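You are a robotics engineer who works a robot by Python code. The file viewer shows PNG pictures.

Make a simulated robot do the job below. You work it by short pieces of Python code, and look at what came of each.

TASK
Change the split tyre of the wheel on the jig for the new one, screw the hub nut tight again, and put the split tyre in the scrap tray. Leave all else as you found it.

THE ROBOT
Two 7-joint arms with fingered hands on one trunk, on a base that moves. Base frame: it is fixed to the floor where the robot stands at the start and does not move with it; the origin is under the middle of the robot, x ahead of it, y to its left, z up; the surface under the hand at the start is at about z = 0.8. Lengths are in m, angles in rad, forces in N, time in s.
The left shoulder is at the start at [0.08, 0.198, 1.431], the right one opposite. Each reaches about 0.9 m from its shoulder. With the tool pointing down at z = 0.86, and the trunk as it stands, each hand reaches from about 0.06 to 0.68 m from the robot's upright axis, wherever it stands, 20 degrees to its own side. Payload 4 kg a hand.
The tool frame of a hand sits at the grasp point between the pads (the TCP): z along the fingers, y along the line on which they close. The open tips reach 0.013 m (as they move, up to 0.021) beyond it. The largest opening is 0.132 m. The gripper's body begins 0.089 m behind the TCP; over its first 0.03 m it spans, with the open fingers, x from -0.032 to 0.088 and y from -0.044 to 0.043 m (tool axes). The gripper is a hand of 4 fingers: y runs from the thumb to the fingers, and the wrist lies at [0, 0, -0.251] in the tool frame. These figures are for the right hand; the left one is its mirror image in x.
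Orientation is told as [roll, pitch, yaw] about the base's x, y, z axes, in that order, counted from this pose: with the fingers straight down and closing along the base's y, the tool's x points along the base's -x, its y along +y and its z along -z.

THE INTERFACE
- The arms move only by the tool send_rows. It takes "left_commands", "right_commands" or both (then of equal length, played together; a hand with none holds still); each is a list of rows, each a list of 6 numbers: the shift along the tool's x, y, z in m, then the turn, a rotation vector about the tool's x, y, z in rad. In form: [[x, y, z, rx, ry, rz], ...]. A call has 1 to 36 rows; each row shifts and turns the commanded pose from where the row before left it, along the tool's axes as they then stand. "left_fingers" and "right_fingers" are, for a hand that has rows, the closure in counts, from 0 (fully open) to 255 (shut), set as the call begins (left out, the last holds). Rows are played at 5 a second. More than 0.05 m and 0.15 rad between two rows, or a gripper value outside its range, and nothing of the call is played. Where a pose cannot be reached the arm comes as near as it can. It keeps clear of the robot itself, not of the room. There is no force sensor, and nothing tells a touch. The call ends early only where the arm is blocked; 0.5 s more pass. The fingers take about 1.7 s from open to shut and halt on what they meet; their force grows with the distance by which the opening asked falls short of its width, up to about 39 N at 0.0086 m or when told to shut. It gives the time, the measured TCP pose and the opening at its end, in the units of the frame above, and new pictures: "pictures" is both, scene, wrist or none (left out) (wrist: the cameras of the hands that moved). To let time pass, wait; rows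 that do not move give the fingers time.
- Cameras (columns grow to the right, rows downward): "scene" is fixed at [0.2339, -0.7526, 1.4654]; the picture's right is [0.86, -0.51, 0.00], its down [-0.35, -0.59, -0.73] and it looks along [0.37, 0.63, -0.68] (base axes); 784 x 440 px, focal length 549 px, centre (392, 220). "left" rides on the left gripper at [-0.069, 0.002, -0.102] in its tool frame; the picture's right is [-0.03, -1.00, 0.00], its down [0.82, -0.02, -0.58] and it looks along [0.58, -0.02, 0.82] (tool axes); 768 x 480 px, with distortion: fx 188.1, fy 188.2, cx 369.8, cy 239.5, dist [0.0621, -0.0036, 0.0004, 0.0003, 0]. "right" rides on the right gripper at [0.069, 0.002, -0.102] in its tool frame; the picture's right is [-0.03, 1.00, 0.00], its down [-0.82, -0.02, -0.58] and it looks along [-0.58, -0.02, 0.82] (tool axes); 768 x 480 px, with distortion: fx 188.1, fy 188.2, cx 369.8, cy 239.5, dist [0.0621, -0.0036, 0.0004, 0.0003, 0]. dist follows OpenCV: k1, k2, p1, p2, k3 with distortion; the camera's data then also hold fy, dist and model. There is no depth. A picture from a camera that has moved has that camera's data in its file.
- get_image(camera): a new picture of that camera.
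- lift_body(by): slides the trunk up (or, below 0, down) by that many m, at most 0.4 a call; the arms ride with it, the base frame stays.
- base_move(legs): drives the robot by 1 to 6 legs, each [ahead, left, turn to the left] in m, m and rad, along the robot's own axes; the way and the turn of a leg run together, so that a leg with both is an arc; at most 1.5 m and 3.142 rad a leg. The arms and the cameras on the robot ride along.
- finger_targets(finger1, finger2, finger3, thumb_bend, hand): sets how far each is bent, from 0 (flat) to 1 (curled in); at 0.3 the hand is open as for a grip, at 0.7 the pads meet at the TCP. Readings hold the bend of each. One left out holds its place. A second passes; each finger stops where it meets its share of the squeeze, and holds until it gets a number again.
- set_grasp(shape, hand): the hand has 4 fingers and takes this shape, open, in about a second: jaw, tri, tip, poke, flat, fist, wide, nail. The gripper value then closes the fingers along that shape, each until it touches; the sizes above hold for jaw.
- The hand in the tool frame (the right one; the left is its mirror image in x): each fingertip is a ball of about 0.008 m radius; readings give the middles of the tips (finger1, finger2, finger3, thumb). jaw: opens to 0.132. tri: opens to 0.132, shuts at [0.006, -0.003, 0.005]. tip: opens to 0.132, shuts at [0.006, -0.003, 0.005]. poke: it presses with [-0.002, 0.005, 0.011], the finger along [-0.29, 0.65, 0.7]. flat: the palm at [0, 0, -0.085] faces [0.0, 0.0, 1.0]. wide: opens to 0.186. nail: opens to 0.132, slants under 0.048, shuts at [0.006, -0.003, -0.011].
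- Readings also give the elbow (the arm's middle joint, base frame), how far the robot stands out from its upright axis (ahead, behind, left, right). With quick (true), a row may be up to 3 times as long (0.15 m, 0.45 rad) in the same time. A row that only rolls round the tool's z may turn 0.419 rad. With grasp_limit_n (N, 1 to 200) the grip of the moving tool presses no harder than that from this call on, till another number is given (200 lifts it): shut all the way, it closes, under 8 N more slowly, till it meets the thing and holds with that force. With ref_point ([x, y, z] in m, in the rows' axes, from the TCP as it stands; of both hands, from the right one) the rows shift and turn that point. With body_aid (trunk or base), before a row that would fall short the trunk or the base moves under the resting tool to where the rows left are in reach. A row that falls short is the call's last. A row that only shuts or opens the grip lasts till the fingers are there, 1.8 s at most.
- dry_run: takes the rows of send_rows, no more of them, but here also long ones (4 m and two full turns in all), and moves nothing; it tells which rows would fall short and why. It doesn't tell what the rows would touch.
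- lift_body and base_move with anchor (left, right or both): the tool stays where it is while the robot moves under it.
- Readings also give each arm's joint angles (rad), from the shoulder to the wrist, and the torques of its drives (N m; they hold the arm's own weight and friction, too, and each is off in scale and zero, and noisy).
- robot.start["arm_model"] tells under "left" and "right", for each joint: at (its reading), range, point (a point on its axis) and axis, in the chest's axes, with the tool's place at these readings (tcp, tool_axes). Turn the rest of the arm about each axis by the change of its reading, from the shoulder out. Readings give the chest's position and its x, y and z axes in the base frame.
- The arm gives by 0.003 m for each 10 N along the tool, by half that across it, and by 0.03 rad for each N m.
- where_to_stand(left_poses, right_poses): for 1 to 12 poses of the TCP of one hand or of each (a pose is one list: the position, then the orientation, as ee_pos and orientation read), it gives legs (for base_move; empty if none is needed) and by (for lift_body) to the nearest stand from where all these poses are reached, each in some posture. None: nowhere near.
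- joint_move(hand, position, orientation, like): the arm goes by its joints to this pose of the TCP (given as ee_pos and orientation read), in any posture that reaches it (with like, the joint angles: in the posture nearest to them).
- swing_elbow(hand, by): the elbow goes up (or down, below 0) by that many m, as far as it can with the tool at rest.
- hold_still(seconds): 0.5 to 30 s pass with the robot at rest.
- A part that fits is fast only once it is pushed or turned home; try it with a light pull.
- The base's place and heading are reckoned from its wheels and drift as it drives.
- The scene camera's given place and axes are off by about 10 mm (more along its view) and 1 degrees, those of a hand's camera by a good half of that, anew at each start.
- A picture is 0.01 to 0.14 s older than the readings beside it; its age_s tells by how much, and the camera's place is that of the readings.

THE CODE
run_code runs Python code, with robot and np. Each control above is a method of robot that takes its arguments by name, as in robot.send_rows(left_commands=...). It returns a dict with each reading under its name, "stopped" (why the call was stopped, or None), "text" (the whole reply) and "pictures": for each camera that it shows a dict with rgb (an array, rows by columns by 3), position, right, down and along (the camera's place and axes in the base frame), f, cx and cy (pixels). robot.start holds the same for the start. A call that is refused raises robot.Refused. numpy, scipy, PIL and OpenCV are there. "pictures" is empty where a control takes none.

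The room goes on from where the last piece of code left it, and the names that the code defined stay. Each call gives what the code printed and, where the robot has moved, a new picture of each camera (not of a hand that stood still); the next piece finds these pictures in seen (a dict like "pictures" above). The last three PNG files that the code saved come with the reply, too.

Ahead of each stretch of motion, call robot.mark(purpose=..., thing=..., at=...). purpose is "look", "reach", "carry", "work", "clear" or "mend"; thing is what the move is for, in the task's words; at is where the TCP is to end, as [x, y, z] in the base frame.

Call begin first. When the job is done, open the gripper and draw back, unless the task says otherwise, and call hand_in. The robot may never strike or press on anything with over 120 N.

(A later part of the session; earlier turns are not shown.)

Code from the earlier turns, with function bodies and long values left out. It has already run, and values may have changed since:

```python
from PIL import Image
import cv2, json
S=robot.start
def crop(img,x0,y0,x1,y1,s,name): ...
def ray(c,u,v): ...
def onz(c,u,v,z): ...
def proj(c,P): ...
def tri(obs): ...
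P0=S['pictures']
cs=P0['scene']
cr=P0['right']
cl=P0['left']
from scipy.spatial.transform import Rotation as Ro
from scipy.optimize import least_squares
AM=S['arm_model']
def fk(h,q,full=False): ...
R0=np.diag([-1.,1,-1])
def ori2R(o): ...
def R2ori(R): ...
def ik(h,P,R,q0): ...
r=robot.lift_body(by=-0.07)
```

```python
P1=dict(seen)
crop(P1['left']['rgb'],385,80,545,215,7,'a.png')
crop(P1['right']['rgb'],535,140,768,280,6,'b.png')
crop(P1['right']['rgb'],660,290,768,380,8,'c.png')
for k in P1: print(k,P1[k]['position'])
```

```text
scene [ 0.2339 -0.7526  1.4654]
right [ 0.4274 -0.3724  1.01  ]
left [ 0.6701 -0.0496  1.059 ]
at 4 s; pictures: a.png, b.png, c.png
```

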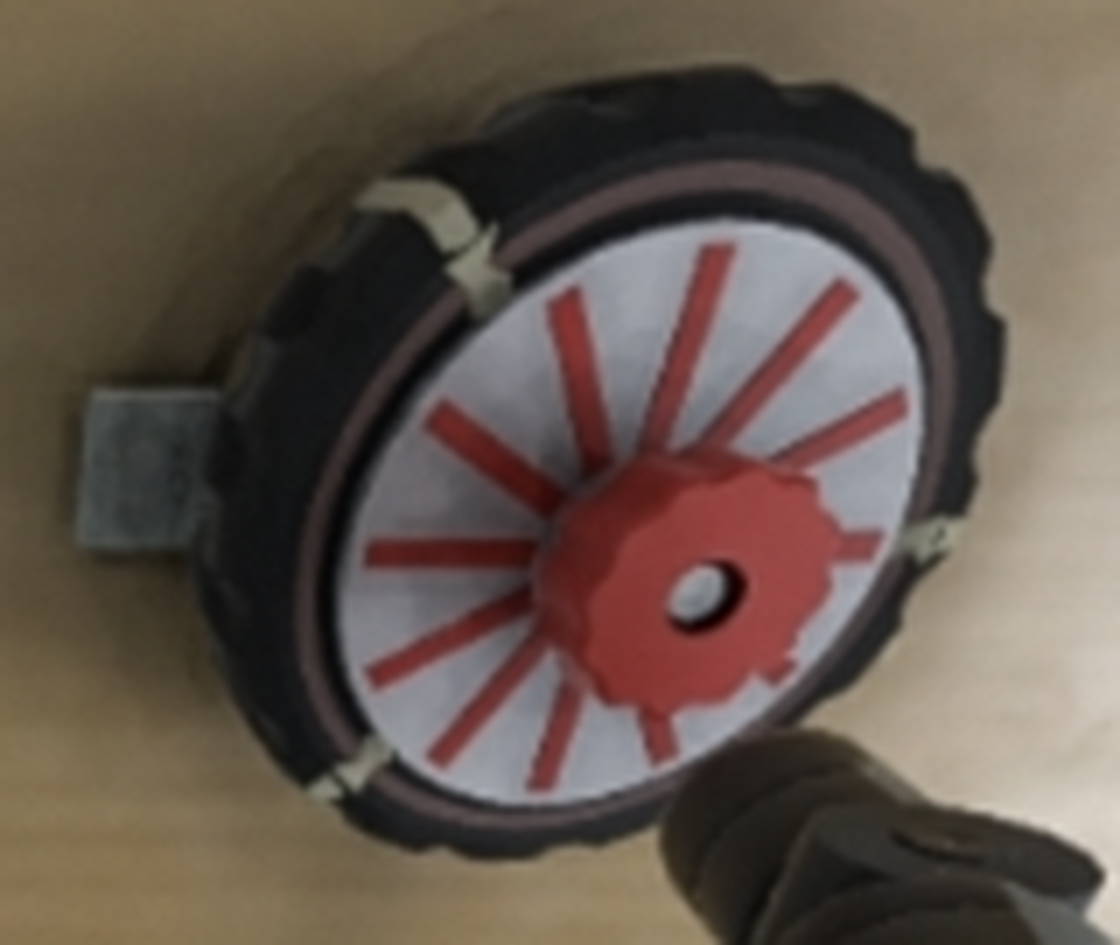

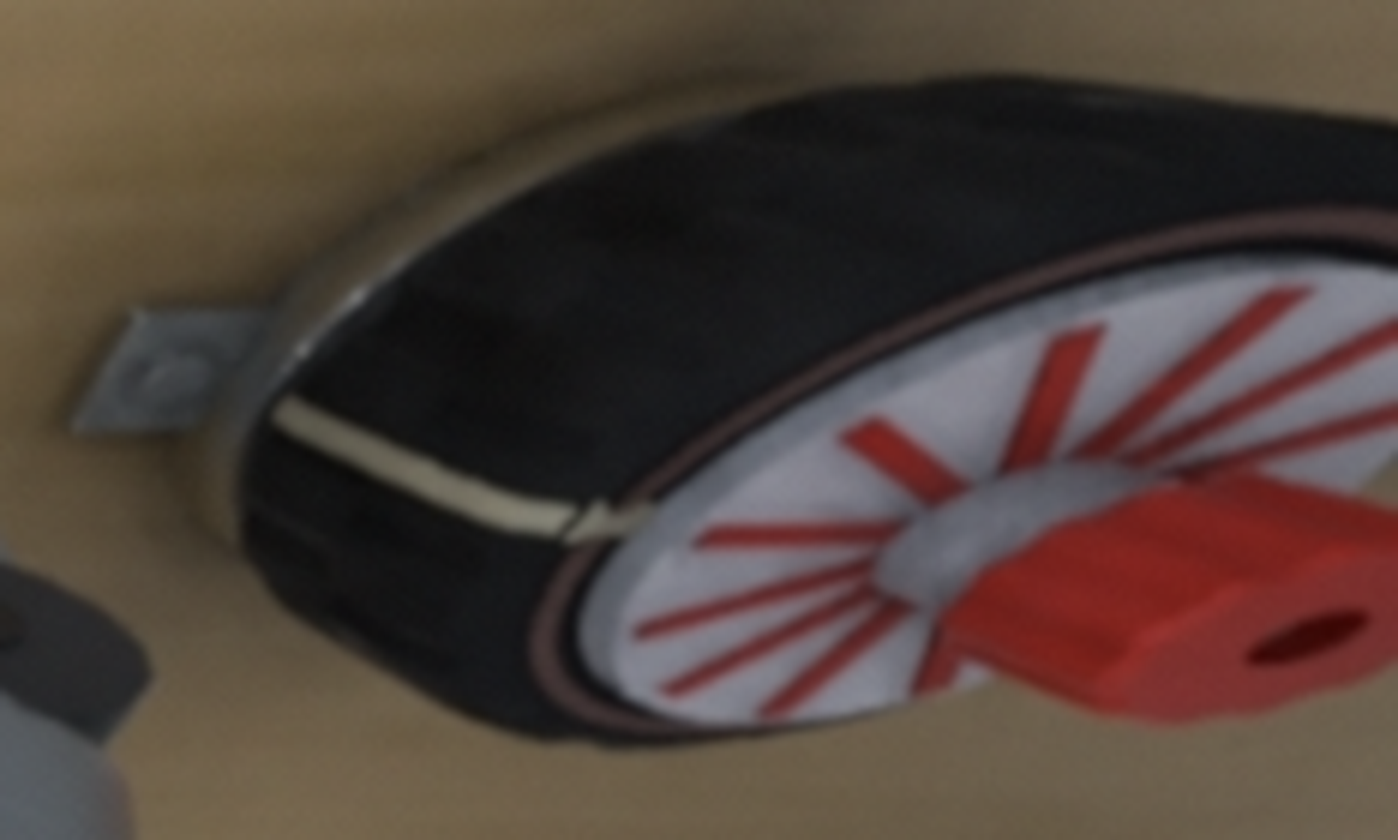

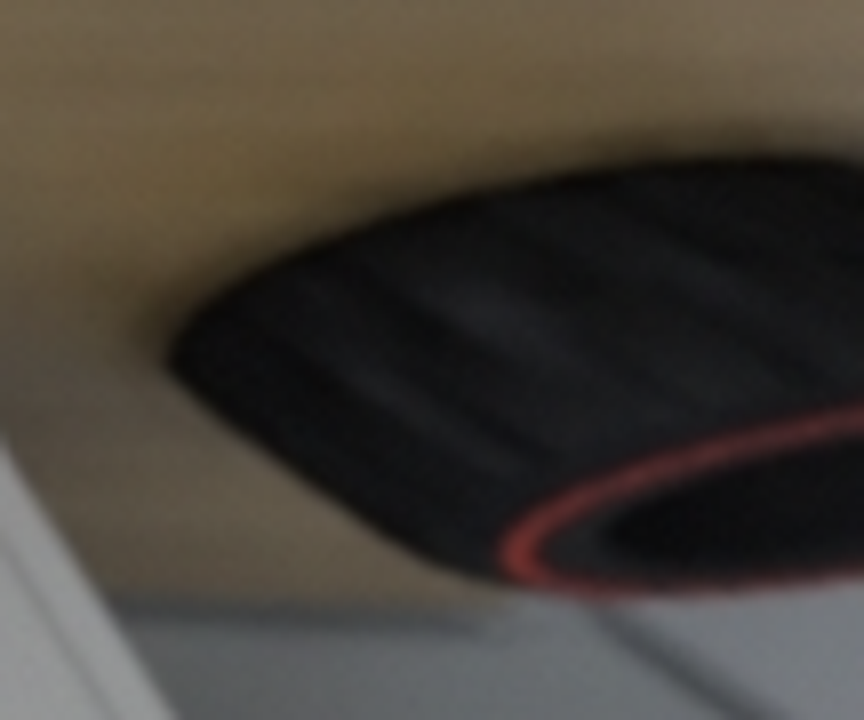

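```python
L1,R1=P1['left'],P1['right']
la=lambda x,y:(L1,385+x/7-.5,80+y/7-.5)
rb=lambda x,y:(R1,535+x/6-.5,140+y/6-.5)
print('hole',tri([la(708,597),rb(1307,637)]))
print('spokeR',tri([la(878,546),rb(700,537)]))
print('spoke2',tri([la(905,400),rb(637,633)]))
print('spoke3',tri([la(850,288),rb(668,692)]))
print('spoke4',tri([la(720,243),rb(768,713)]))
print('spokeF',tri([la(540,788),rb(1292,290)]))
def circ(c,r,z,n=72):
    a=np.linspace(0,2*np.pi,n);return np.c_[c[0]+r*np.cos(a),c[1]+r*np.sin(a),np.full(n,z)]
def overlay(cam,box,s,curves,name):
    x0,y0,x1,y1=box
    im=np.array(Image.fromarray(cam['rgb'][y0:y1,x0:x1]).resize(((x1-x0)*s,(y1-y0)*s),Image.BICUBIC))
    cols=[(0,255,0),(255,255,0),(0,255,255),(255,0,255),(255,128,0),(128,128,255),(255,255,255)]
    for i,C in enumerate(curves):
        p=(proj(cam,C)+.5-[x0,y0])*s
        for q in p:
            if np.all(np.abs(q)<1e4): cv2.circle(im,(int(q[0]),int(q[1])),1,cols[i%7],-1)
    Image.fromarray(im).save(name)
def fitcirc(obs,z):
    P=np.array([onz(*o,z)[:2] for o in obs])
    A=np.c_[2*P,np.ones(len(P))];s=np.linalg.lstsq(A,(P**2).sum(1),rcond=None)[0]
    r=np.sqrt(s[2]+s[0]**2+s[1]**2);return s[:2],r,np.std(np.linalg.norm(P-s[:2],axis=1))
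for z in (0.86,0.865,0.87):
    print(z,'flange L',fitcirc([la(*p) for p in [(730,220),(850,250),(920,370),(905,520),(700,760),(540,803),(400,760),(338,610),(400,410),(560,270)]],z))
    print(z,'flange R',fitcirc([rb(*p) for p in [(1300,275),(1050,320),(850,405),(680,530),(615,660),(680,720),(800,722),(980,685)]],z))
for z in (0.895,0.9):
    print(z,'nut L',fitcirc([la(*p) for p in [(715,475),(810,485),(843,535),(825,600),(750,680),(680,712),(610,705),(572,660),(585,585),(640,515)]],z))
```

```text
hole (array([ 0.5998, -0.1354,  0.8832]), [np.float64(0.003557315319600611), np.float64(0.0035573153196005822)])
spokeR (array([ 0.5914, -0.1688,  0.8583]), [np.float64(0.003745273388699425), np.float64(0.0037452733886994076)])
spoke2 (array([ 0.6097, -0.1683,  0.8583]), [np.float64(0.0036838067595161288), np.float64(0.0036838067595161865)])
spoke3 (array([ 0.6246, -0.1591,  0.8584]), [np.float64(0.003739315182778814), np.float64(0.0037393151827787375)])
spoke4 (array([ 0.6337, -0.1436,  0.858 ]), [np.float64(0.003609499997245946), np.float64(0.0036094999972459173)])
spokeF (array([ 0.5666, -0.1271,  0.8583]), [np.float64(0.00351049254285218), np.float64(0.0035104925428521114)])
0.86 flange L (array([ 0.6036, -0.1361]), np.float64(0.03695386210064933), np.float64(0.0003878406374524208))
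0.86 flange R (array([ 0.5946, -0.1374]), np.float64(0.0362912705041976), np.float64(0.000603138955287556))
0.865 flange L (array([ 0.6053, -0.1339]), np.float64(0.036025373103141606), np.float64(0.0003780958978179313))
0.865 flange R (array([ 0.589 , -0.1452]), np.float64(0.03508156148738983), np.float64(0.0005830343234446438))
0.87 flange L (array([ 0.6069, -0.1317]), np.float64(0.03509688410564263), np.float64(0.0003683511581834406))
0.87 flange R (array([ 0.5834, -0.153 ]), np.float64(0.03387185247058992), np.float64(0.0005629296916017454))
0.895 nut L (array([ 0.6073, -0.1309]), np.float64(0.013713630189842497), np.float64(0.0003856270646787644))
0.9 nut L (array([ 0.6092, -0.1285]), np.float64(0.013295531708461336), np.float64(0.0003738701419751549))
at 4 s; pictures: none, as the robot has not moved
```

```python
cR,rR,_=fitcirc([rb(*p) for p in [(1300,275),(1050,320),(850,405),(680,530),(615,660),(680,720),(800,722),(980,685)]],0.858)
print(cR,rR)
for p in [(872,575),(900,525),(1000,475),(1090,460),(910,603)]:
    print('boss base r',np.linalg.norm(onz(*rb(*p),0.858)[:2]-cR))
overlay(R1,(535,140,768,280),6,[circ(cR,rR,0.858),circ(cR,0.0125,0.858),circ(cR,0.0145,0.866),circ(cR,0.0145,0.883),circ(cR,0.051,0.848),circ(cR,0.051,0.815),circ(cR,0.044,0.80)],'a.png')
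print('tab',[onz(*rb(*p),0.802) for p in [(135,312),(72,430)]])
print('tabL',[onz(*la(*p),0.802) for p in [(90,392),(76,545)]])
```

```text
[ 0.5968 -0.1342] 0.03677515411092083
boss base r 0.010207261698332873
boss base r 0.01051302579401699
boss base r 0.010392645921758769
boss base r 0.011034662675832039
boss base r 0.01296073091199623
tab [array([ 0.5645, -0.1994,  0.802 ]), array([ 0.5878, -0.2043,  0.802 ])]
tabL [array([ 0.6321, -0.0742,  0.802 ]), array([ 0.6091, -0.0683,  0.802 ])]
at 4 s; pictures: a.png
```

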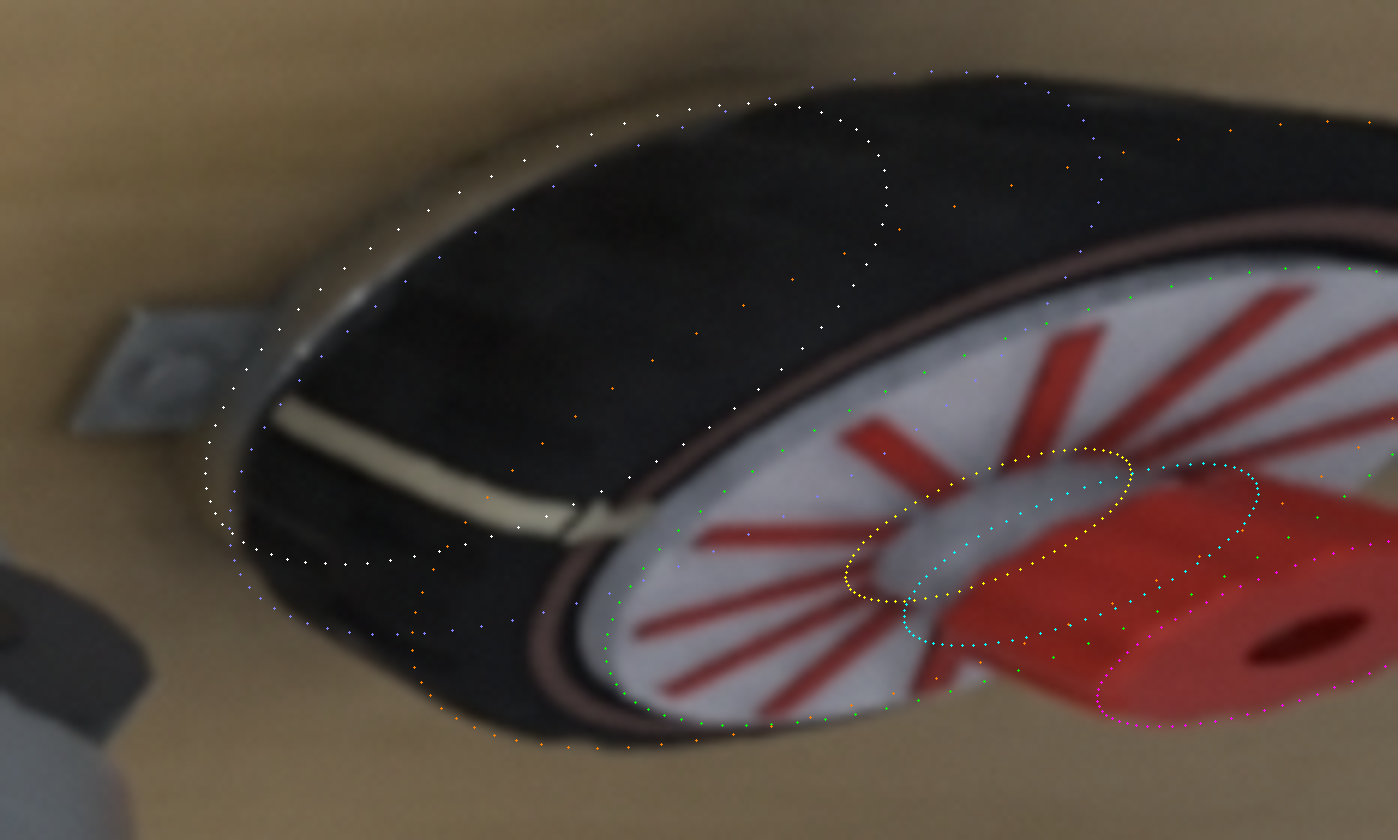

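```python
from scipy.spatial.transform import Slerp
last=r
H0=-0.262
def meas(h,rr=None):
    rr=rr or last
    return np.array(rr[h+'_ee_pos']),ori2R(rr[h+'_orientation'])
# commanded state: position and unwrapped yaw (tool straight down)
CMD={h:dict(p=meas(h)[0],R=meas(h)[1],yaw=last[h+'_orientation'][2]) for h in ('left','right')}
def Ryaw(y): return ori2R([0,0,y])
def to_rows(h,poses):
    p,R=CMD[h]['p'],CMD[h]['R'];rows=[]
    for P,y in poses:
        Rn=Ryaw(y);rows.append(list(map(float,np.r_[R.T@(np.array(P)-p),Ro.from_matrix(R.T@Rn).as_rotvec()])));p,R=np.array(P),Rn
    return rows
def ease(n,a=0.25):
    t=(np.arange(n)+.5)/n;v=np.minimum(1,np.minimum(t,1-t)/a+0.15) if a>0 else np.ones(n)
    return np.cumsum(v)/v.sum()
def path(h,wps,n=None,vmax=0.04,wmax=0.145,a=0.2,smooth=0.0,start=None):
    # wps: list of (x,y,z,yaw); polyline with rounded corners
    W=np.array([np.r_[CMD[h]['p'],CMD[h]['yaw']] if start is None else start]+[list(w) for w in wps],float)
    cost=lambda D:np.maximum(np.linalg.norm(D[:,:3],axis=1)/vmax,np.abs(D[:,3])/wmax)
    if smooth>0 and len(W)>2:
        out=[W[0]]
        for i in range(1,len(W)-1):
            d0=W[i-1]-W[i];d1=W[i+1]-W[i]
            A=W[i]+d0*min(.5,smooth/max(1e-6,np.linalg.norm(d0[:3])));B=W[i]+d1*min(.5,smooth/max(1e-6,np.linalg.norm(d1[:3])))
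            for t in np.linspace(0,1,9): out.append((1-t)**2*A+2*t*(1-t)*W[i]+t*t*B)
        W=np.array(out+[W[-1]])
    s=np.r_[0,np.cumsum(cost(np.diff(W,axis=0))+1e-9)]
    if n is None:
        n=max(1,int(np.ceil(s[-1])))
        while np.diff(np.r_[0,ease(n,a)]).max()*s[-1]>1.0001: n+=1
    u=ease(n,a)*s[-1]
    Q=np.array([np.interp(u,s,W[:,k]) for k in range(4)]).T
    return [(q[:3],q[3]) for q in Q]
LOG=[]
def go(left=None,right=None,lf=None,rf=None,dry=False,**kw):
    global last
    a={};n=max(len(left or []),len(right or []))
    for h,ps,f in (('left',left,lf),('right',right,rf)):
        if ps:
            ps=ps+[ps[-1]]*(n-len(ps));a[h+'_commands']=to_rows(h,ps)
            if f is not None and not dry: a[h+'_fingers']=int(f)
    if dry:
        print(robot.dry_run(**a)['text']);return
    last=robot.send_rows(**a,**kw);LOG.append(last)
    for h,ps in (('left',left),('right',right)):
        if ps:
            CMD[h]=dict(p=np.array(ps[-1][0],float),R=Ryaw(ps[-1][1]),yaw=ps[-1][1]);rep(h)
    if last['stopped']: print('STOPPED',last['stopped'],last['text'])
    return last
def rep(h):
    p,R=meas(h);e=Ro.from_matrix(R@CMD[h]['R'].T).as_rotvec()
    print(f"t={last['time']} {h} p={p} err_mm={((p-CMD[h]['p'])*1000).round(1)} yaw={CMD[h]['yaw']:.3f} rot_err={e.round(3)} gap={last[h+'_finger_gap']} q={np.array(last[h+'_joint angles']).round(2)} tq={last[h+'_joint torques']}")
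pr=path('right',[(0.52,-0.33,0.96,-0.65),(0.598,-0.135,0.96,-1.75)],smooth=0.05)
pl=path('left',[(0.74,0.07,0.96,H0)],vmax=0.03)
print(len(pr),len(pl))
go(pl,pr,dry=True)
```

```text
12 7
every row is in reach
left fingertips at the last pose, as now bent (base frame): [[0.777, 0.137, 0.954], [0.742, 0.147, 0.954], [0.704, 0.004, 0.955], [0.739, -0.006, 0.955]]
right fingertips at the last pose, as now bent (base frame): [[0.673, -0.13, 0.955], [0.666, -0.166, 0.955], [0.52, -0.14, 0.955], [0.527, -0.104, 0.955]]
at 4 s; pictures: scene
```

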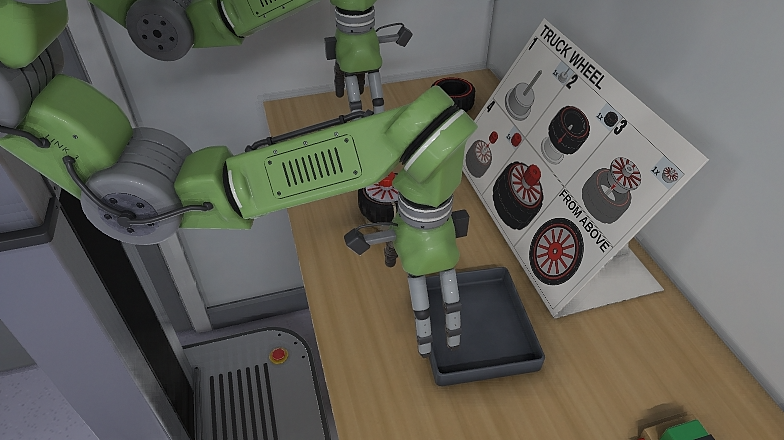

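```python
robot.mark(purpose="reach",thing="hub nut",at=[0.598,-0.135,0.96])
go(pl,pr,rf=150)
print(last['right_fingertips'],last['right_bend'])
```

```text
t=7.8 left p=[0.7386 0.0723 0.9608] err_mm=[-1.4  2.3  0.8] yaw=-0.262 rot_err=[-0.001  0.001  0.001] gap=0.1317 q=[ 0.09 -0.34  1.28  0.97  2.19  2.46 -2.62] tq=[1.69, 7.46, 12.62, 5.1, -0.04, 0.0, -0.1]
t=7.8 right p=[ 0.5976 -0.135   0.9602] err_mm=[-0.4  0.   0.2] yaw=-1.750 rot_err=[-0.    -0.001 -0.   ] gap=0.0534 q=[-0.55 -0.52  1.42  0.99  0.92 -2.41  1.39] tq=[0.04, 8.3, 12.72, 6.17, 0.05, 0.09, -0.03]
[[0.019, 0.0349, 0.0045], [-0.0186, 0.0348, 0.0054], [-0.0177, -0.0344, 0.0057], [0.0182, -0.0358, 0.005]] [0.54, 0.54, 0.54, 0.54]
at 8 s; pictures: scene, right, left
```

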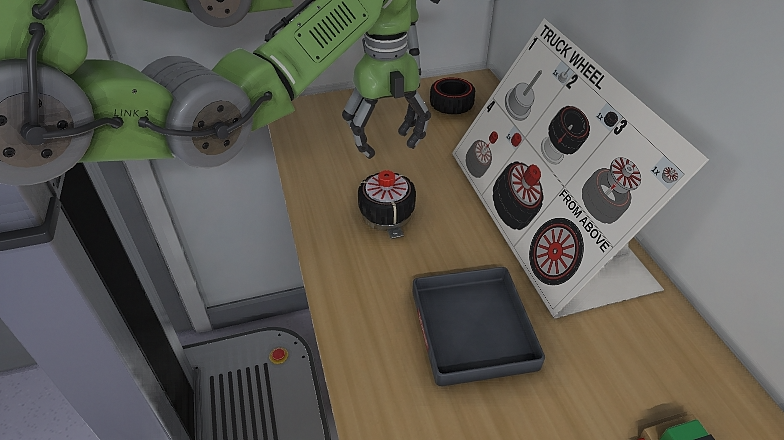

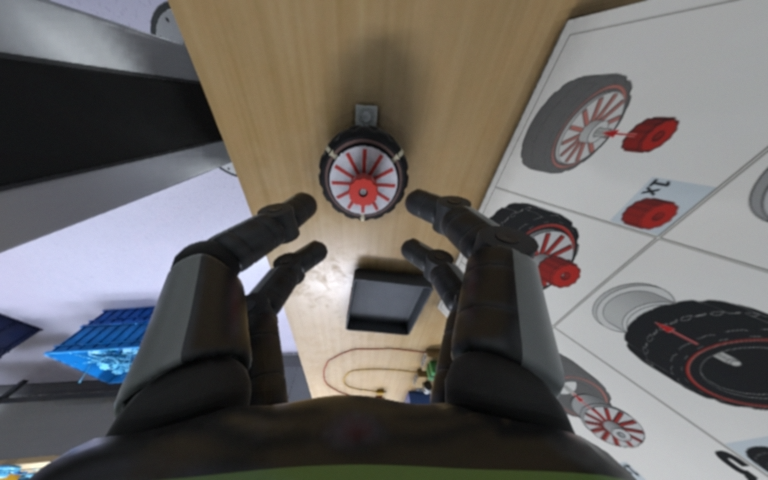

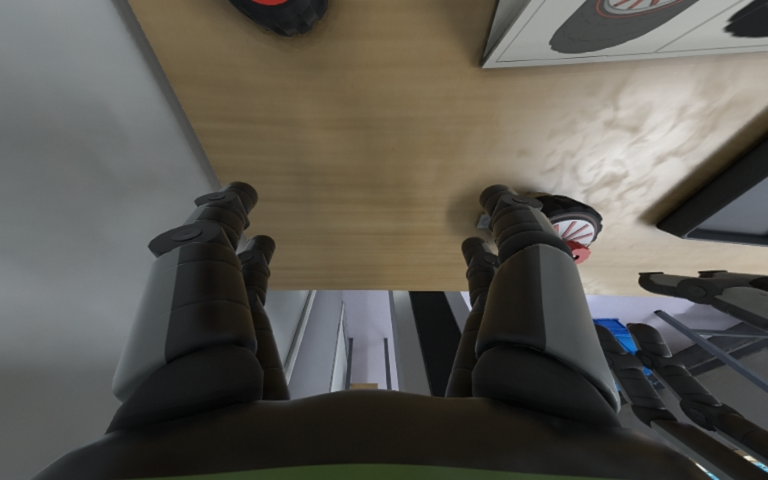

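```python
P2=dict(seen); r2=last
robot.mark(purpose="reach",thing="hub nut",at=[0.598,-0.135,0.915])
go(right=path('right',[(0.598,-0.135,0.915,-3.10)]),pictures='wrist')
P3=dict(last['pictures']); r3=last
crop(P2['right']['rgb'],305,95,425,230,8,'a.png')
crop(P3['right']['rgb'],285,120,445,280,7,'b.png')
```

```text
t=10.3 right p=[ 0.5986 -0.1357  0.9153] err_mm=[ 0.6 -0.7  0.3] yaw=-3.100 rot_err=[ 0.001  0.005 -0.003] gap=0.0534 q=[-0.55 -0.58  1.51  0.78  0.73 -2.13  2.55] tq=[-0.09, 8.11, 13.21, 6.67, -0.03, 0.17, -0.08]
at 10 s; pictures: scene, right, a.png, b.png
```

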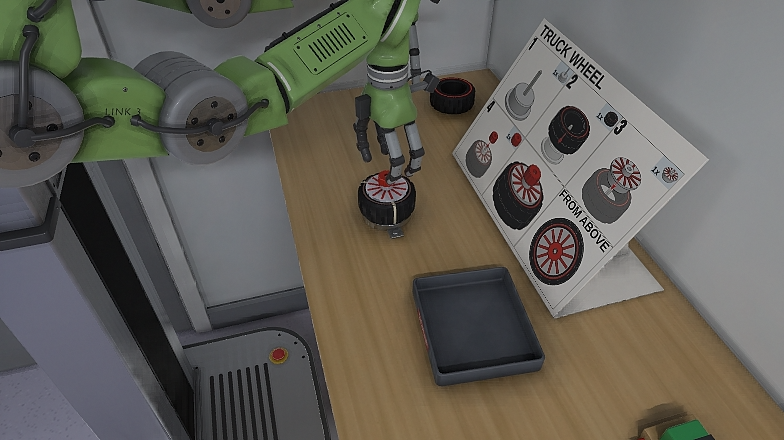

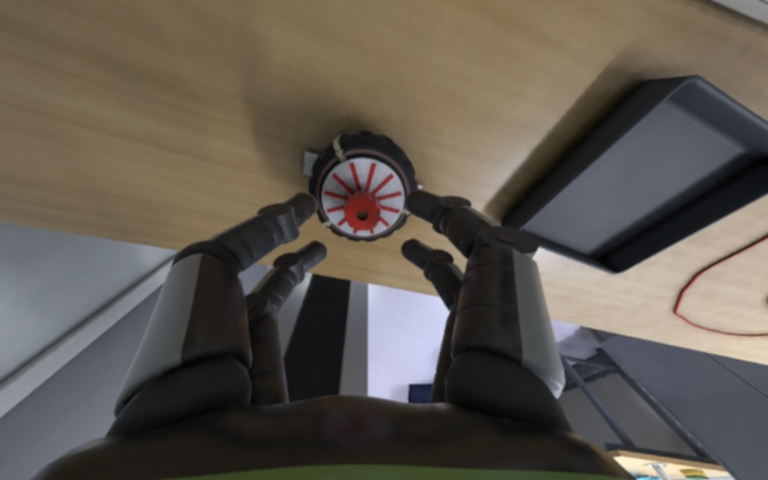

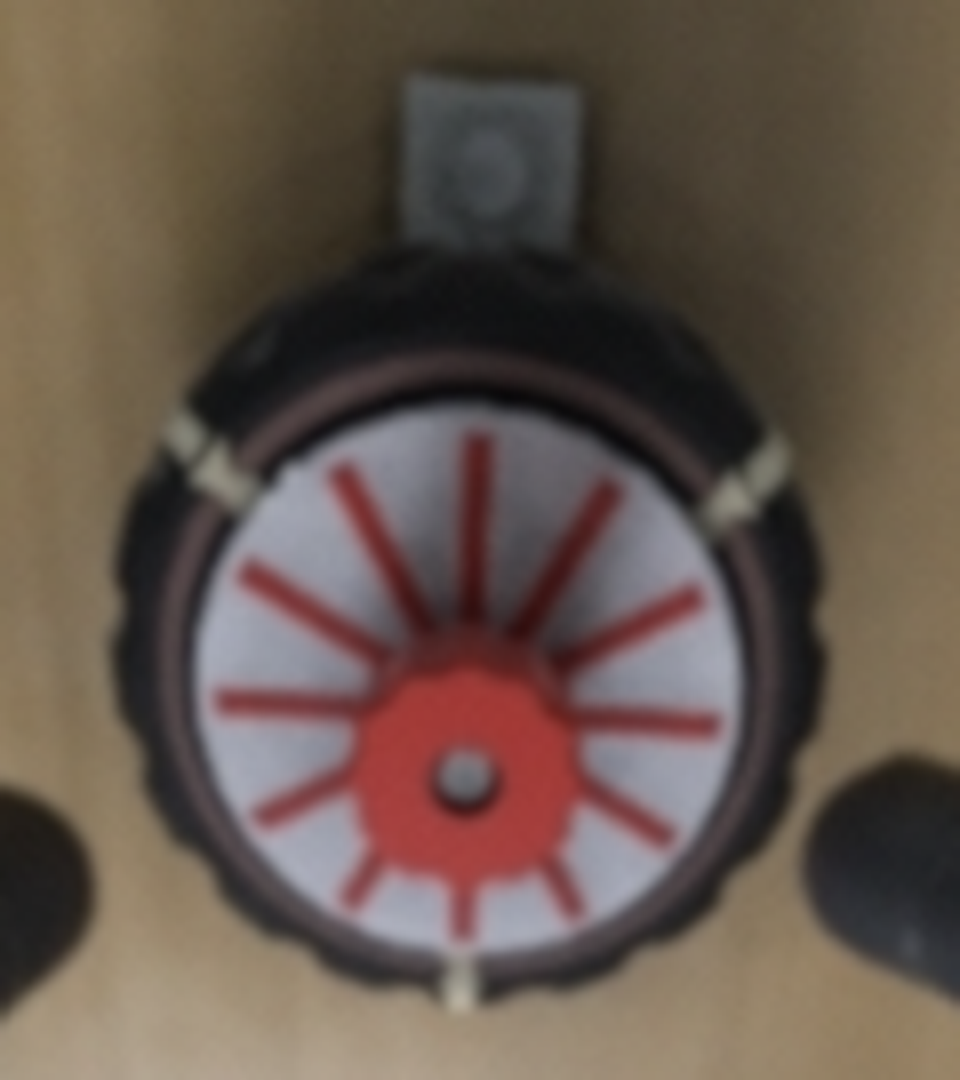

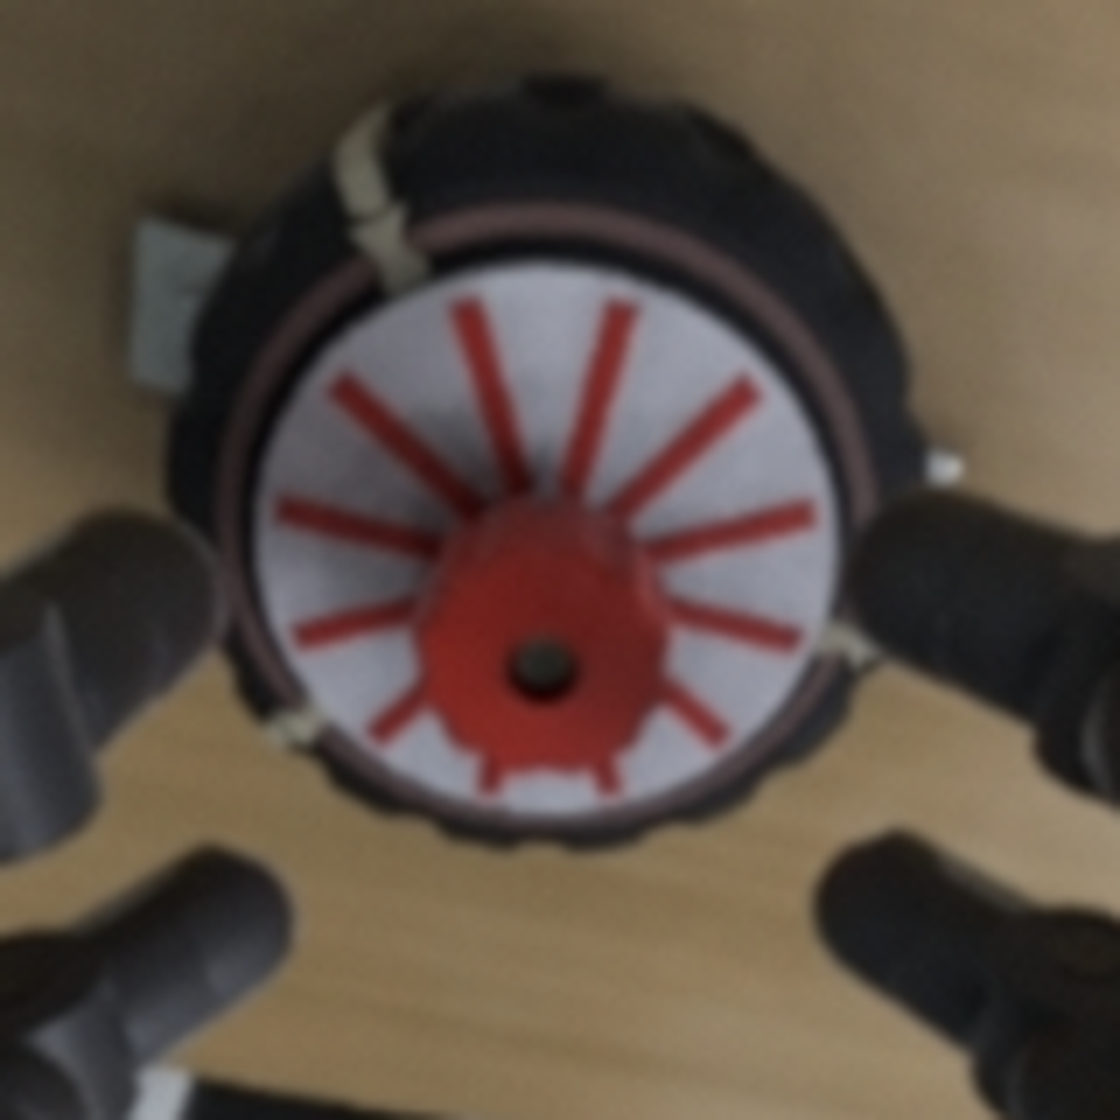

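```python
def px(box0,s,d): return {k:(box0[0]+v[0]/s-.5,box0[1]+v[1]/s-.5) for k,v in d.items()}
OBS=[(R1,px((535,140),6,{6:(700,537),7:(637,633),8:(668,692),9:(768,713),5:(860,425),4:(1082,330),3:(1292,290),'h':(1307,637)})),
(P2['right'],px((305,95),8,{0:(480,433),-1:(612,482),-2:(703,594),-3:(720,724),-4:(672,838),-5:(576,917),6:(462,941),5:(350,908),4:(260,823),3:(217,701),2:(242,569),1:(340,468),'h':(465,781)})),
(P3['right'],px((285,120),7,{0:(277,510),-1:(338,380),-2:(465,299),-3:(622,300),-4:(752,384),-5:(815,512),6:(800,641),5:(724,742),4:(610,795),3:(488,795),2:(376,740),1:(295,638),'h':(542,668)}))]
def corr(c,d):
    A=np.array([c['right'],c['down'],c['along']]).T
    A2=A@Ro.from_rotvec(d[3:6]).as_matrix()
    c2=dict(c);c2['position']=np.array(c['position'])+A@d[:3];c2['right'],c2['down'],c2['along']=A2.T;return c2
TIP=px((285,120),7,{3:(140,590),0:(925,572),2:(228,912),1:(880,900)})
def tipsW(rr,h):
    p,R=meas(h,rr);return p+np.array(rr[h+'_fingertips'])@R.T
def res(x,wt):
    d=x[:6];cx,cy,zf,rs,ph,zn=x[6:12];out=[]
    for c,o in OBS:
        c2=corr(c,d)
        for k,uv in o.items():
            P=[cx,cy,zn] if k=='h' else [cx+rs*np.cos(ph+k*np.pi/6),cy+rs*np.sin(ph+k*np.pi/6),zf]
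            out+=list((proj(c2,P)[0]-uv)/0.5)
    T=tipsW(r3,'right');c2=corr(P3['right'],d)
    for k,uv in TIP.items(): out+=list((proj(c2,T[k])[0]-uv)*wt)
    return np.r_[out,d[:3]/0.004,d[3:]/0.008]
for wt in (0,0.7):
    s=least_squares(res,np.r_[np.zeros(6),0.598,-0.135,0.858,0.034,H0+np.pi/2,0.884],args=(wt,))
    C=np.linalg.inv(s.jac.T@s.jac);print(s.x,np.sqrt(np.diag(C)),np.sqrt(np.mean(s.fun**2)),res(s.x,1)[-14:-6])
DR=s.x[:6].copy();xs=s.x.copy()
c3=corr(P3['right'],DR);W=xs[6:8]
T=tipsW(r3,'right')
def ball(c,P,r=0.008):
    d=P-c['position'];d/=np.linalg.norm(d);u=np.cross(d,[0,1,0.1]);u/=np.linalg.norm(u);v=np.cross(d,u);a=np.linspace(0,2*np.pi,40)
    return P+r*(np.outer(np.cos(a),u)+np.outer(np.sin(a),v))
overlay(c3,(285,120,445,280),7,[circ(W,0.037,xs[8]),circ(W,0.0145,xs[11]),np.vstack([ball(c3,t) for t in T]),circ(W,0.011,xs[8])],'a.png')
```

```text
[ 0.0062  0.0011  0.0007 -0.0045  0.0008  0.0066  0.5968 -0.1353  0.8645  0.0334  1.3076  0.8886] [0.0005 0.0024 0.0033 0.0034 0.0022 0.0016 0.0002 0.0002 0.0041 0.0001 0.0026 0.0041] 0.5088926028928057 [-3.1138  0.9413  0.8147 -0.6467 -1.4404  0.0558  0.6314  0.4886]
[ 0.0062  0.0016 -0.0002 -0.0047  0.0007  0.0066  0.5968 -0.1352  0.8655  0.0334  1.3076  0.8896] [0.0004 0.0006 0.0008 0.0033 0.0021 0.0016 0.0002 0.0002 0.001  0.0001 0.0026 0.001 ] 0.5683544077472943 [-2.482   0.3217  0.4994 -1.2475 -0.9946 -0.7843  0.4133 -0.3443]
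at 10 s; pictures: a.png
```

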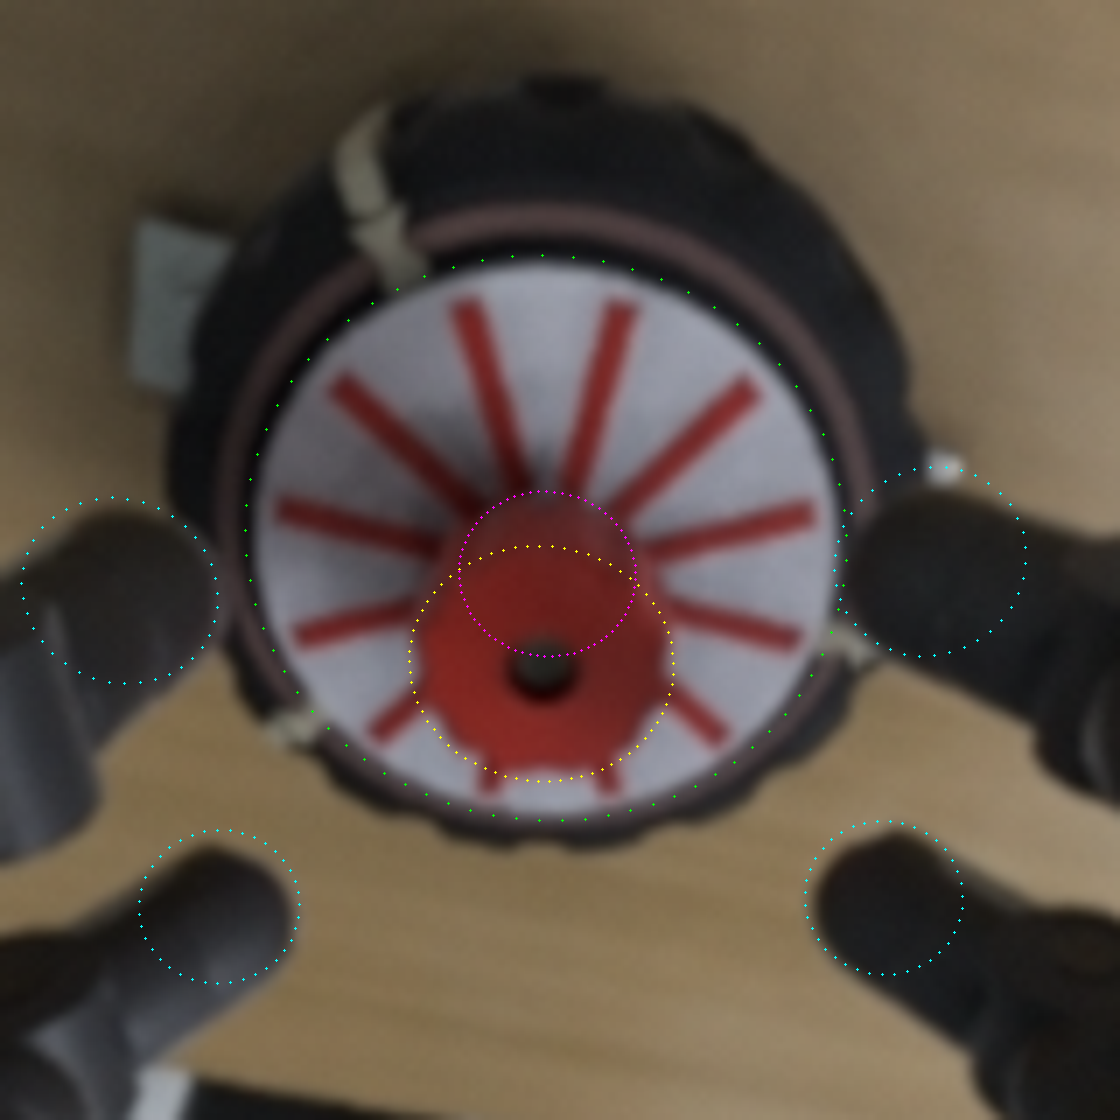

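```python
W=np.array([0.5968,-0.1352])
robot.mark(purpose="reach",thing="hub nut",at=[W[0],W[1],0.887])
go(right=path('right',[(W[0],W[1],0.887,-3.10)],vmax=0.012),rf=175)
print(last['right_fingertips'])
go(right=[(CMD['right']['p'],CMD['right']['yaw'])],rf=255,grasp_limit_n=22,pictures='wrist')
print(last['right_fingertips'],last['right_bend'])
P4=dict(last['pictures']); r4=last
crop(P4['right']['rgb'],285,140,445,300,7,'a.png')
```

```text
t=11.4 right p=[ 0.5958 -0.1351  0.8875] err_mm=[-1.   0.1  0.5] yaw=-3.100 rot_err=[-0.001  0.003  0.003] gap=0.0404 q=[-0.55 -0.56  1.43  0.8   0.7  -2.07  2.51] tq=[-0.06, 7.88, 13.17, 6.56, -0.07, 0.14, -0.06]
[[0.0175, 0.028, 0.005], [-0.0186, 0.0281, 0.0039], [-0.0184, -0.0278, 0.0054], [0.0181, -0.028, 0.0048]]
t=13.3 right p=[ 0.5939 -0.1358  0.8874] err_mm=[-2.9 -0.6  0.4] yaw=-3.100 rot_err=[-0.001  0.003  0.003] gap=0.0052 q=[-0.55 -0.56  1.43  0.8   0.7  -2.07  2.51] tq=[-0.22, 8.49, 12.88, 6.55, 0.12, 0.29, 0.02]
[[0.0177, 0.0123, 0.0061], [-0.018, 0.0068, 0.0067], [-0.0181, -0.009, 0.006], [0.0192, -0.0146, 0.0056]] [0.67, 0.7, 0.69, 0.67]
at 13 s; pictures: scene, right, a.png
```

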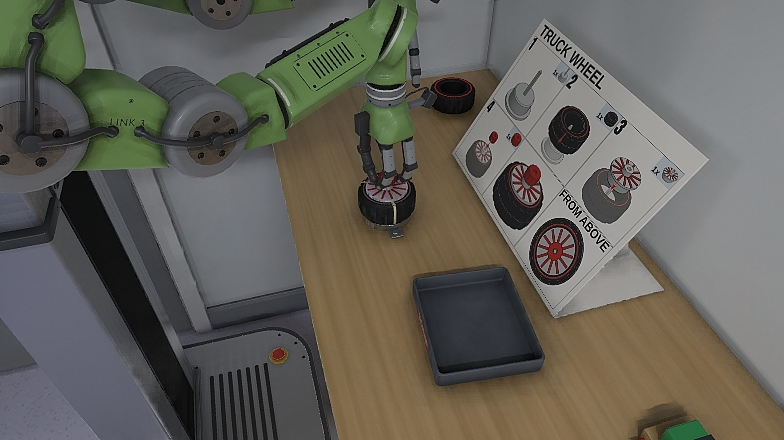

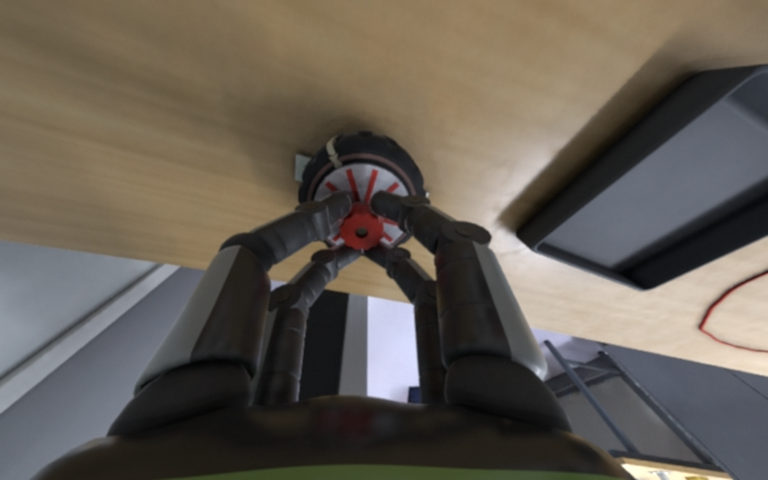

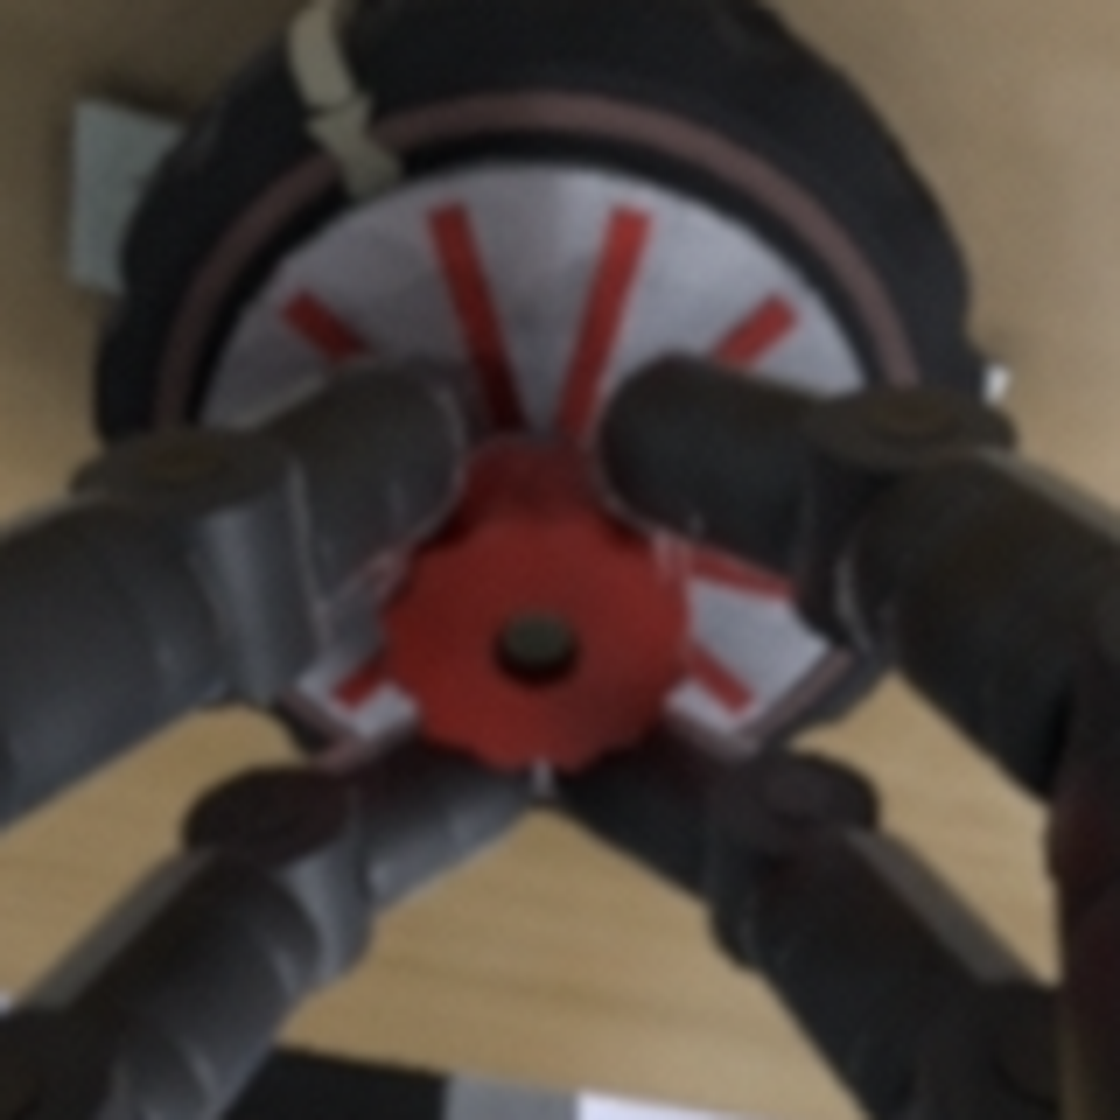

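```python
W=np.array([0.5963,-0.1350])
def tcp_for(c,z,yaw,off):
    return np.r_[c,z]-Ryaw(yaw)@np.r_[off,0]
def screw(h,c,y1,z1,off,w=0.149,a=0.12,z0=None):
    y0=CMD[h]['yaw'];z0=CMD[h]['p'][2] if z0 is None else z0
    n=int(np.ceil(abs(y1-y0)/w))
    while np.diff(np.r_[0,ease(n,a)]).max()*abs(y1-y0)>w: n+=1
    return [(tcp_for(c,z0+(z1-z0)*u,y0+(y1-y0)*u,off),y0+(y1-y0)*u) for u in ease(n,a)]
OFF=np.array([0.0018,-0.0011])
robot.mark(purpose="work",thing="unscrew the hub nut",at=[W[0],W[1],0.887])
go(right=screw('right',W,-2.3,0.8873,OFF,w=0.12),pictures='wrist')
print(last['right_fingertips'],last['right_bend'])
P5=dict(last['pictures']); r5=last
crop(P5['right']['rgb'],285,140,445,300,7,'a.png')
```

```text
t=15.3 right p=[ 0.5955 -0.1373  0.8856] err_mm=[-0.4 -0.2 -1.7] yaw=-2.300 rot_err=[-0.003 -0.002  0.   ] gap=0.0008 q=[-0.55 -0.54  1.35  0.9   0.72 -2.11  1.74] tq=[-1.48, 7.79, 12.57, 5.91, 0.76, -0.45, -0.12]
[[0.0181, 0.0074, 0.0036], [-0.0184, 0.0001, 0.0034], [-0.0183, -0.0072, 0.0051], [0.0204, -0.0007, 0.0015]] [0.71, 0.74, 0.71, 0.73]
at 15 s; pictures: scene, right, a.png
```

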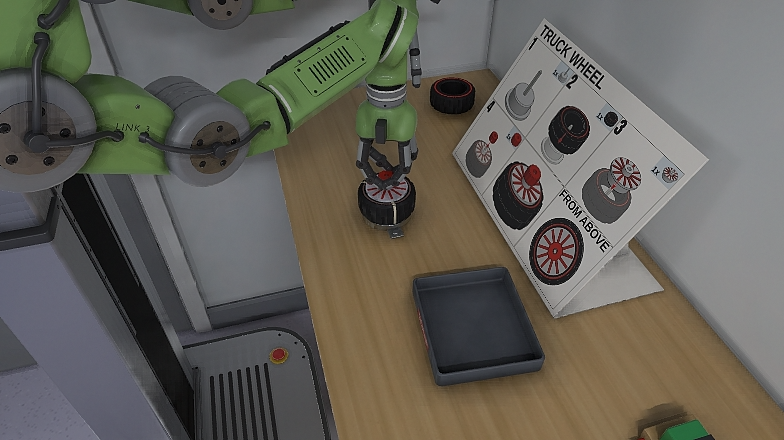

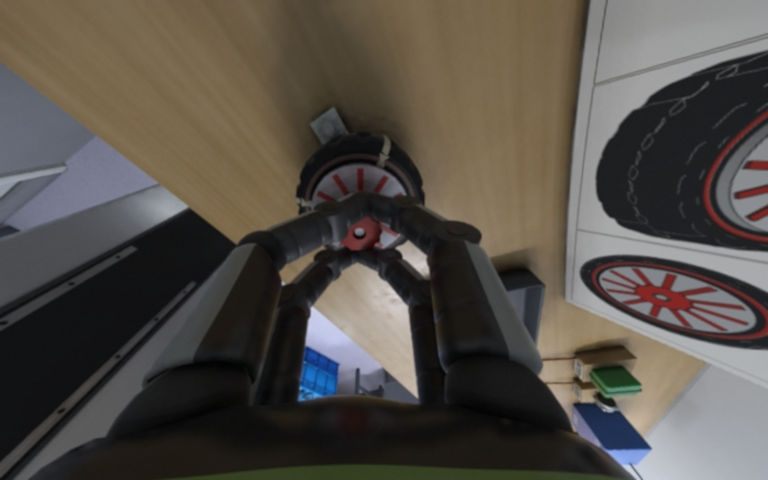

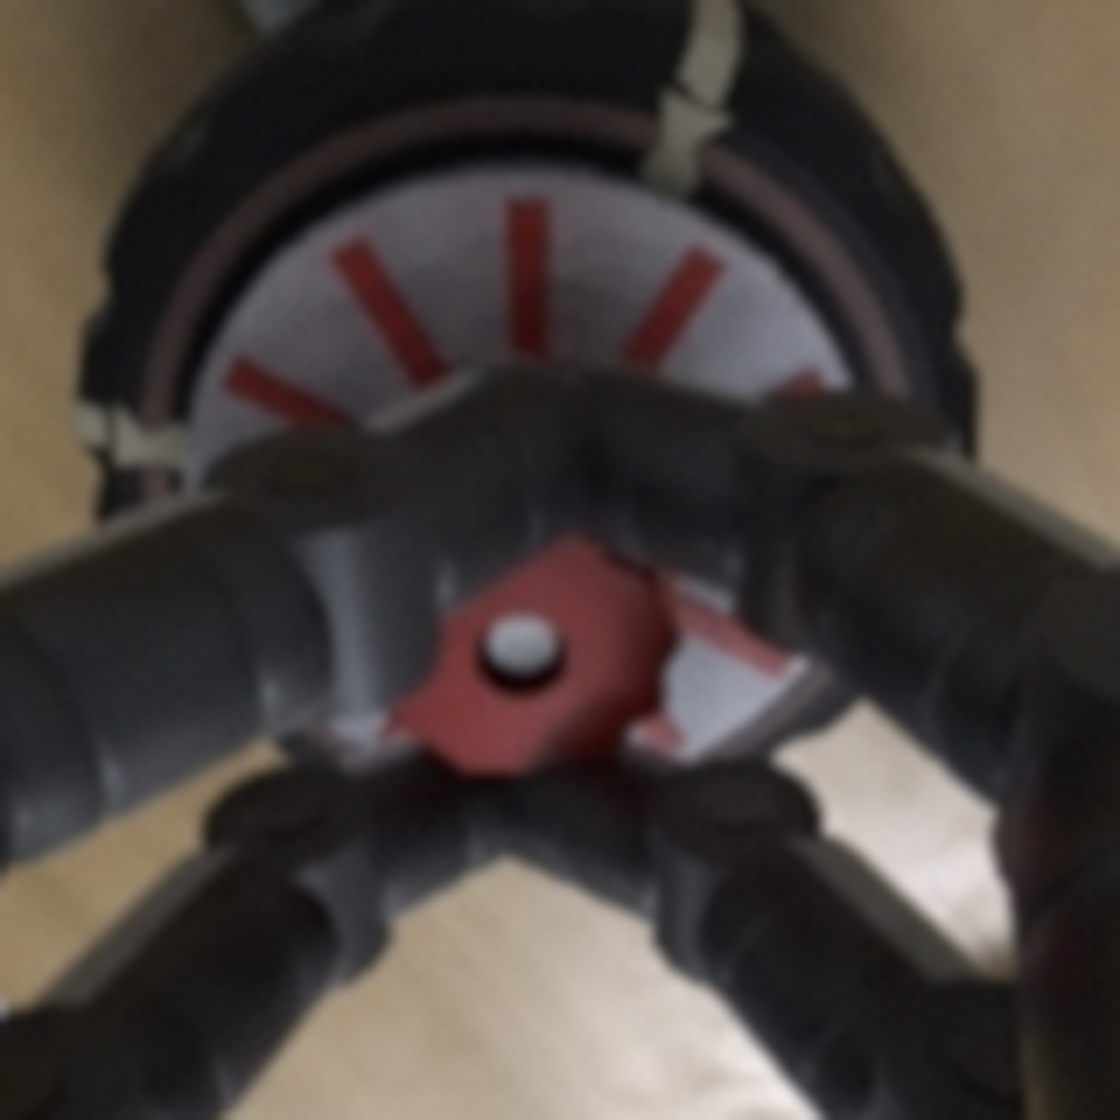

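```python
def rect(c,cen,z,half=0.022,n=440,yaw=0,gain=1.0):
    g=(np.arange(n)+.5)/n*2*half-half
    U,V=np.meshgrid(g,-g)
    X=cen[0]+np.cos(yaw)*U-np.sin(yaw)*V;Y=cen[1]+np.sin(yaw)*U+np.cos(yaw)*V
    p=proj(c,np.c_[X.ravel(),Y.ravel(),np.full(X.size,z)]).astype(np.float32)
    im=cv2.remap(c['rgb'],p[:,0].reshape(n,n),p[:,1].reshape(n,n),cv2.INTER_CUBIC)
    return np.clip(im.astype(float)*gain,0,255).astype(np.uint8)
def avg(cam,n=6):
    ps=[robot.get_image(camera=cam)['pictures'][cam] for i in range(n)]
    c=dict(ps[-1]);c['rgb']=np.mean([p['rgb'] for p in ps],axis=0).round().astype(np.uint8);return c
c5=avg('right',4)
ims=[rect(corr(c,DR),W,0.8896,gain=1.6) for c in (P2['right'],P3['right'],P4['right'],c5)]
Image.fromarray(np.vstack([np.hstack(ims[:2]),np.hstack(ims[2:])])).save('a.png')
cl5=avg('left',4)
crop(cl5['rgb'],530,180,630,290,9,'b.png')
crop(seen['scene']['rgb'],345,135,435,235,9,'c.png')
```

```text
at 15 s; pictures: a.png, b.png, c.png
```

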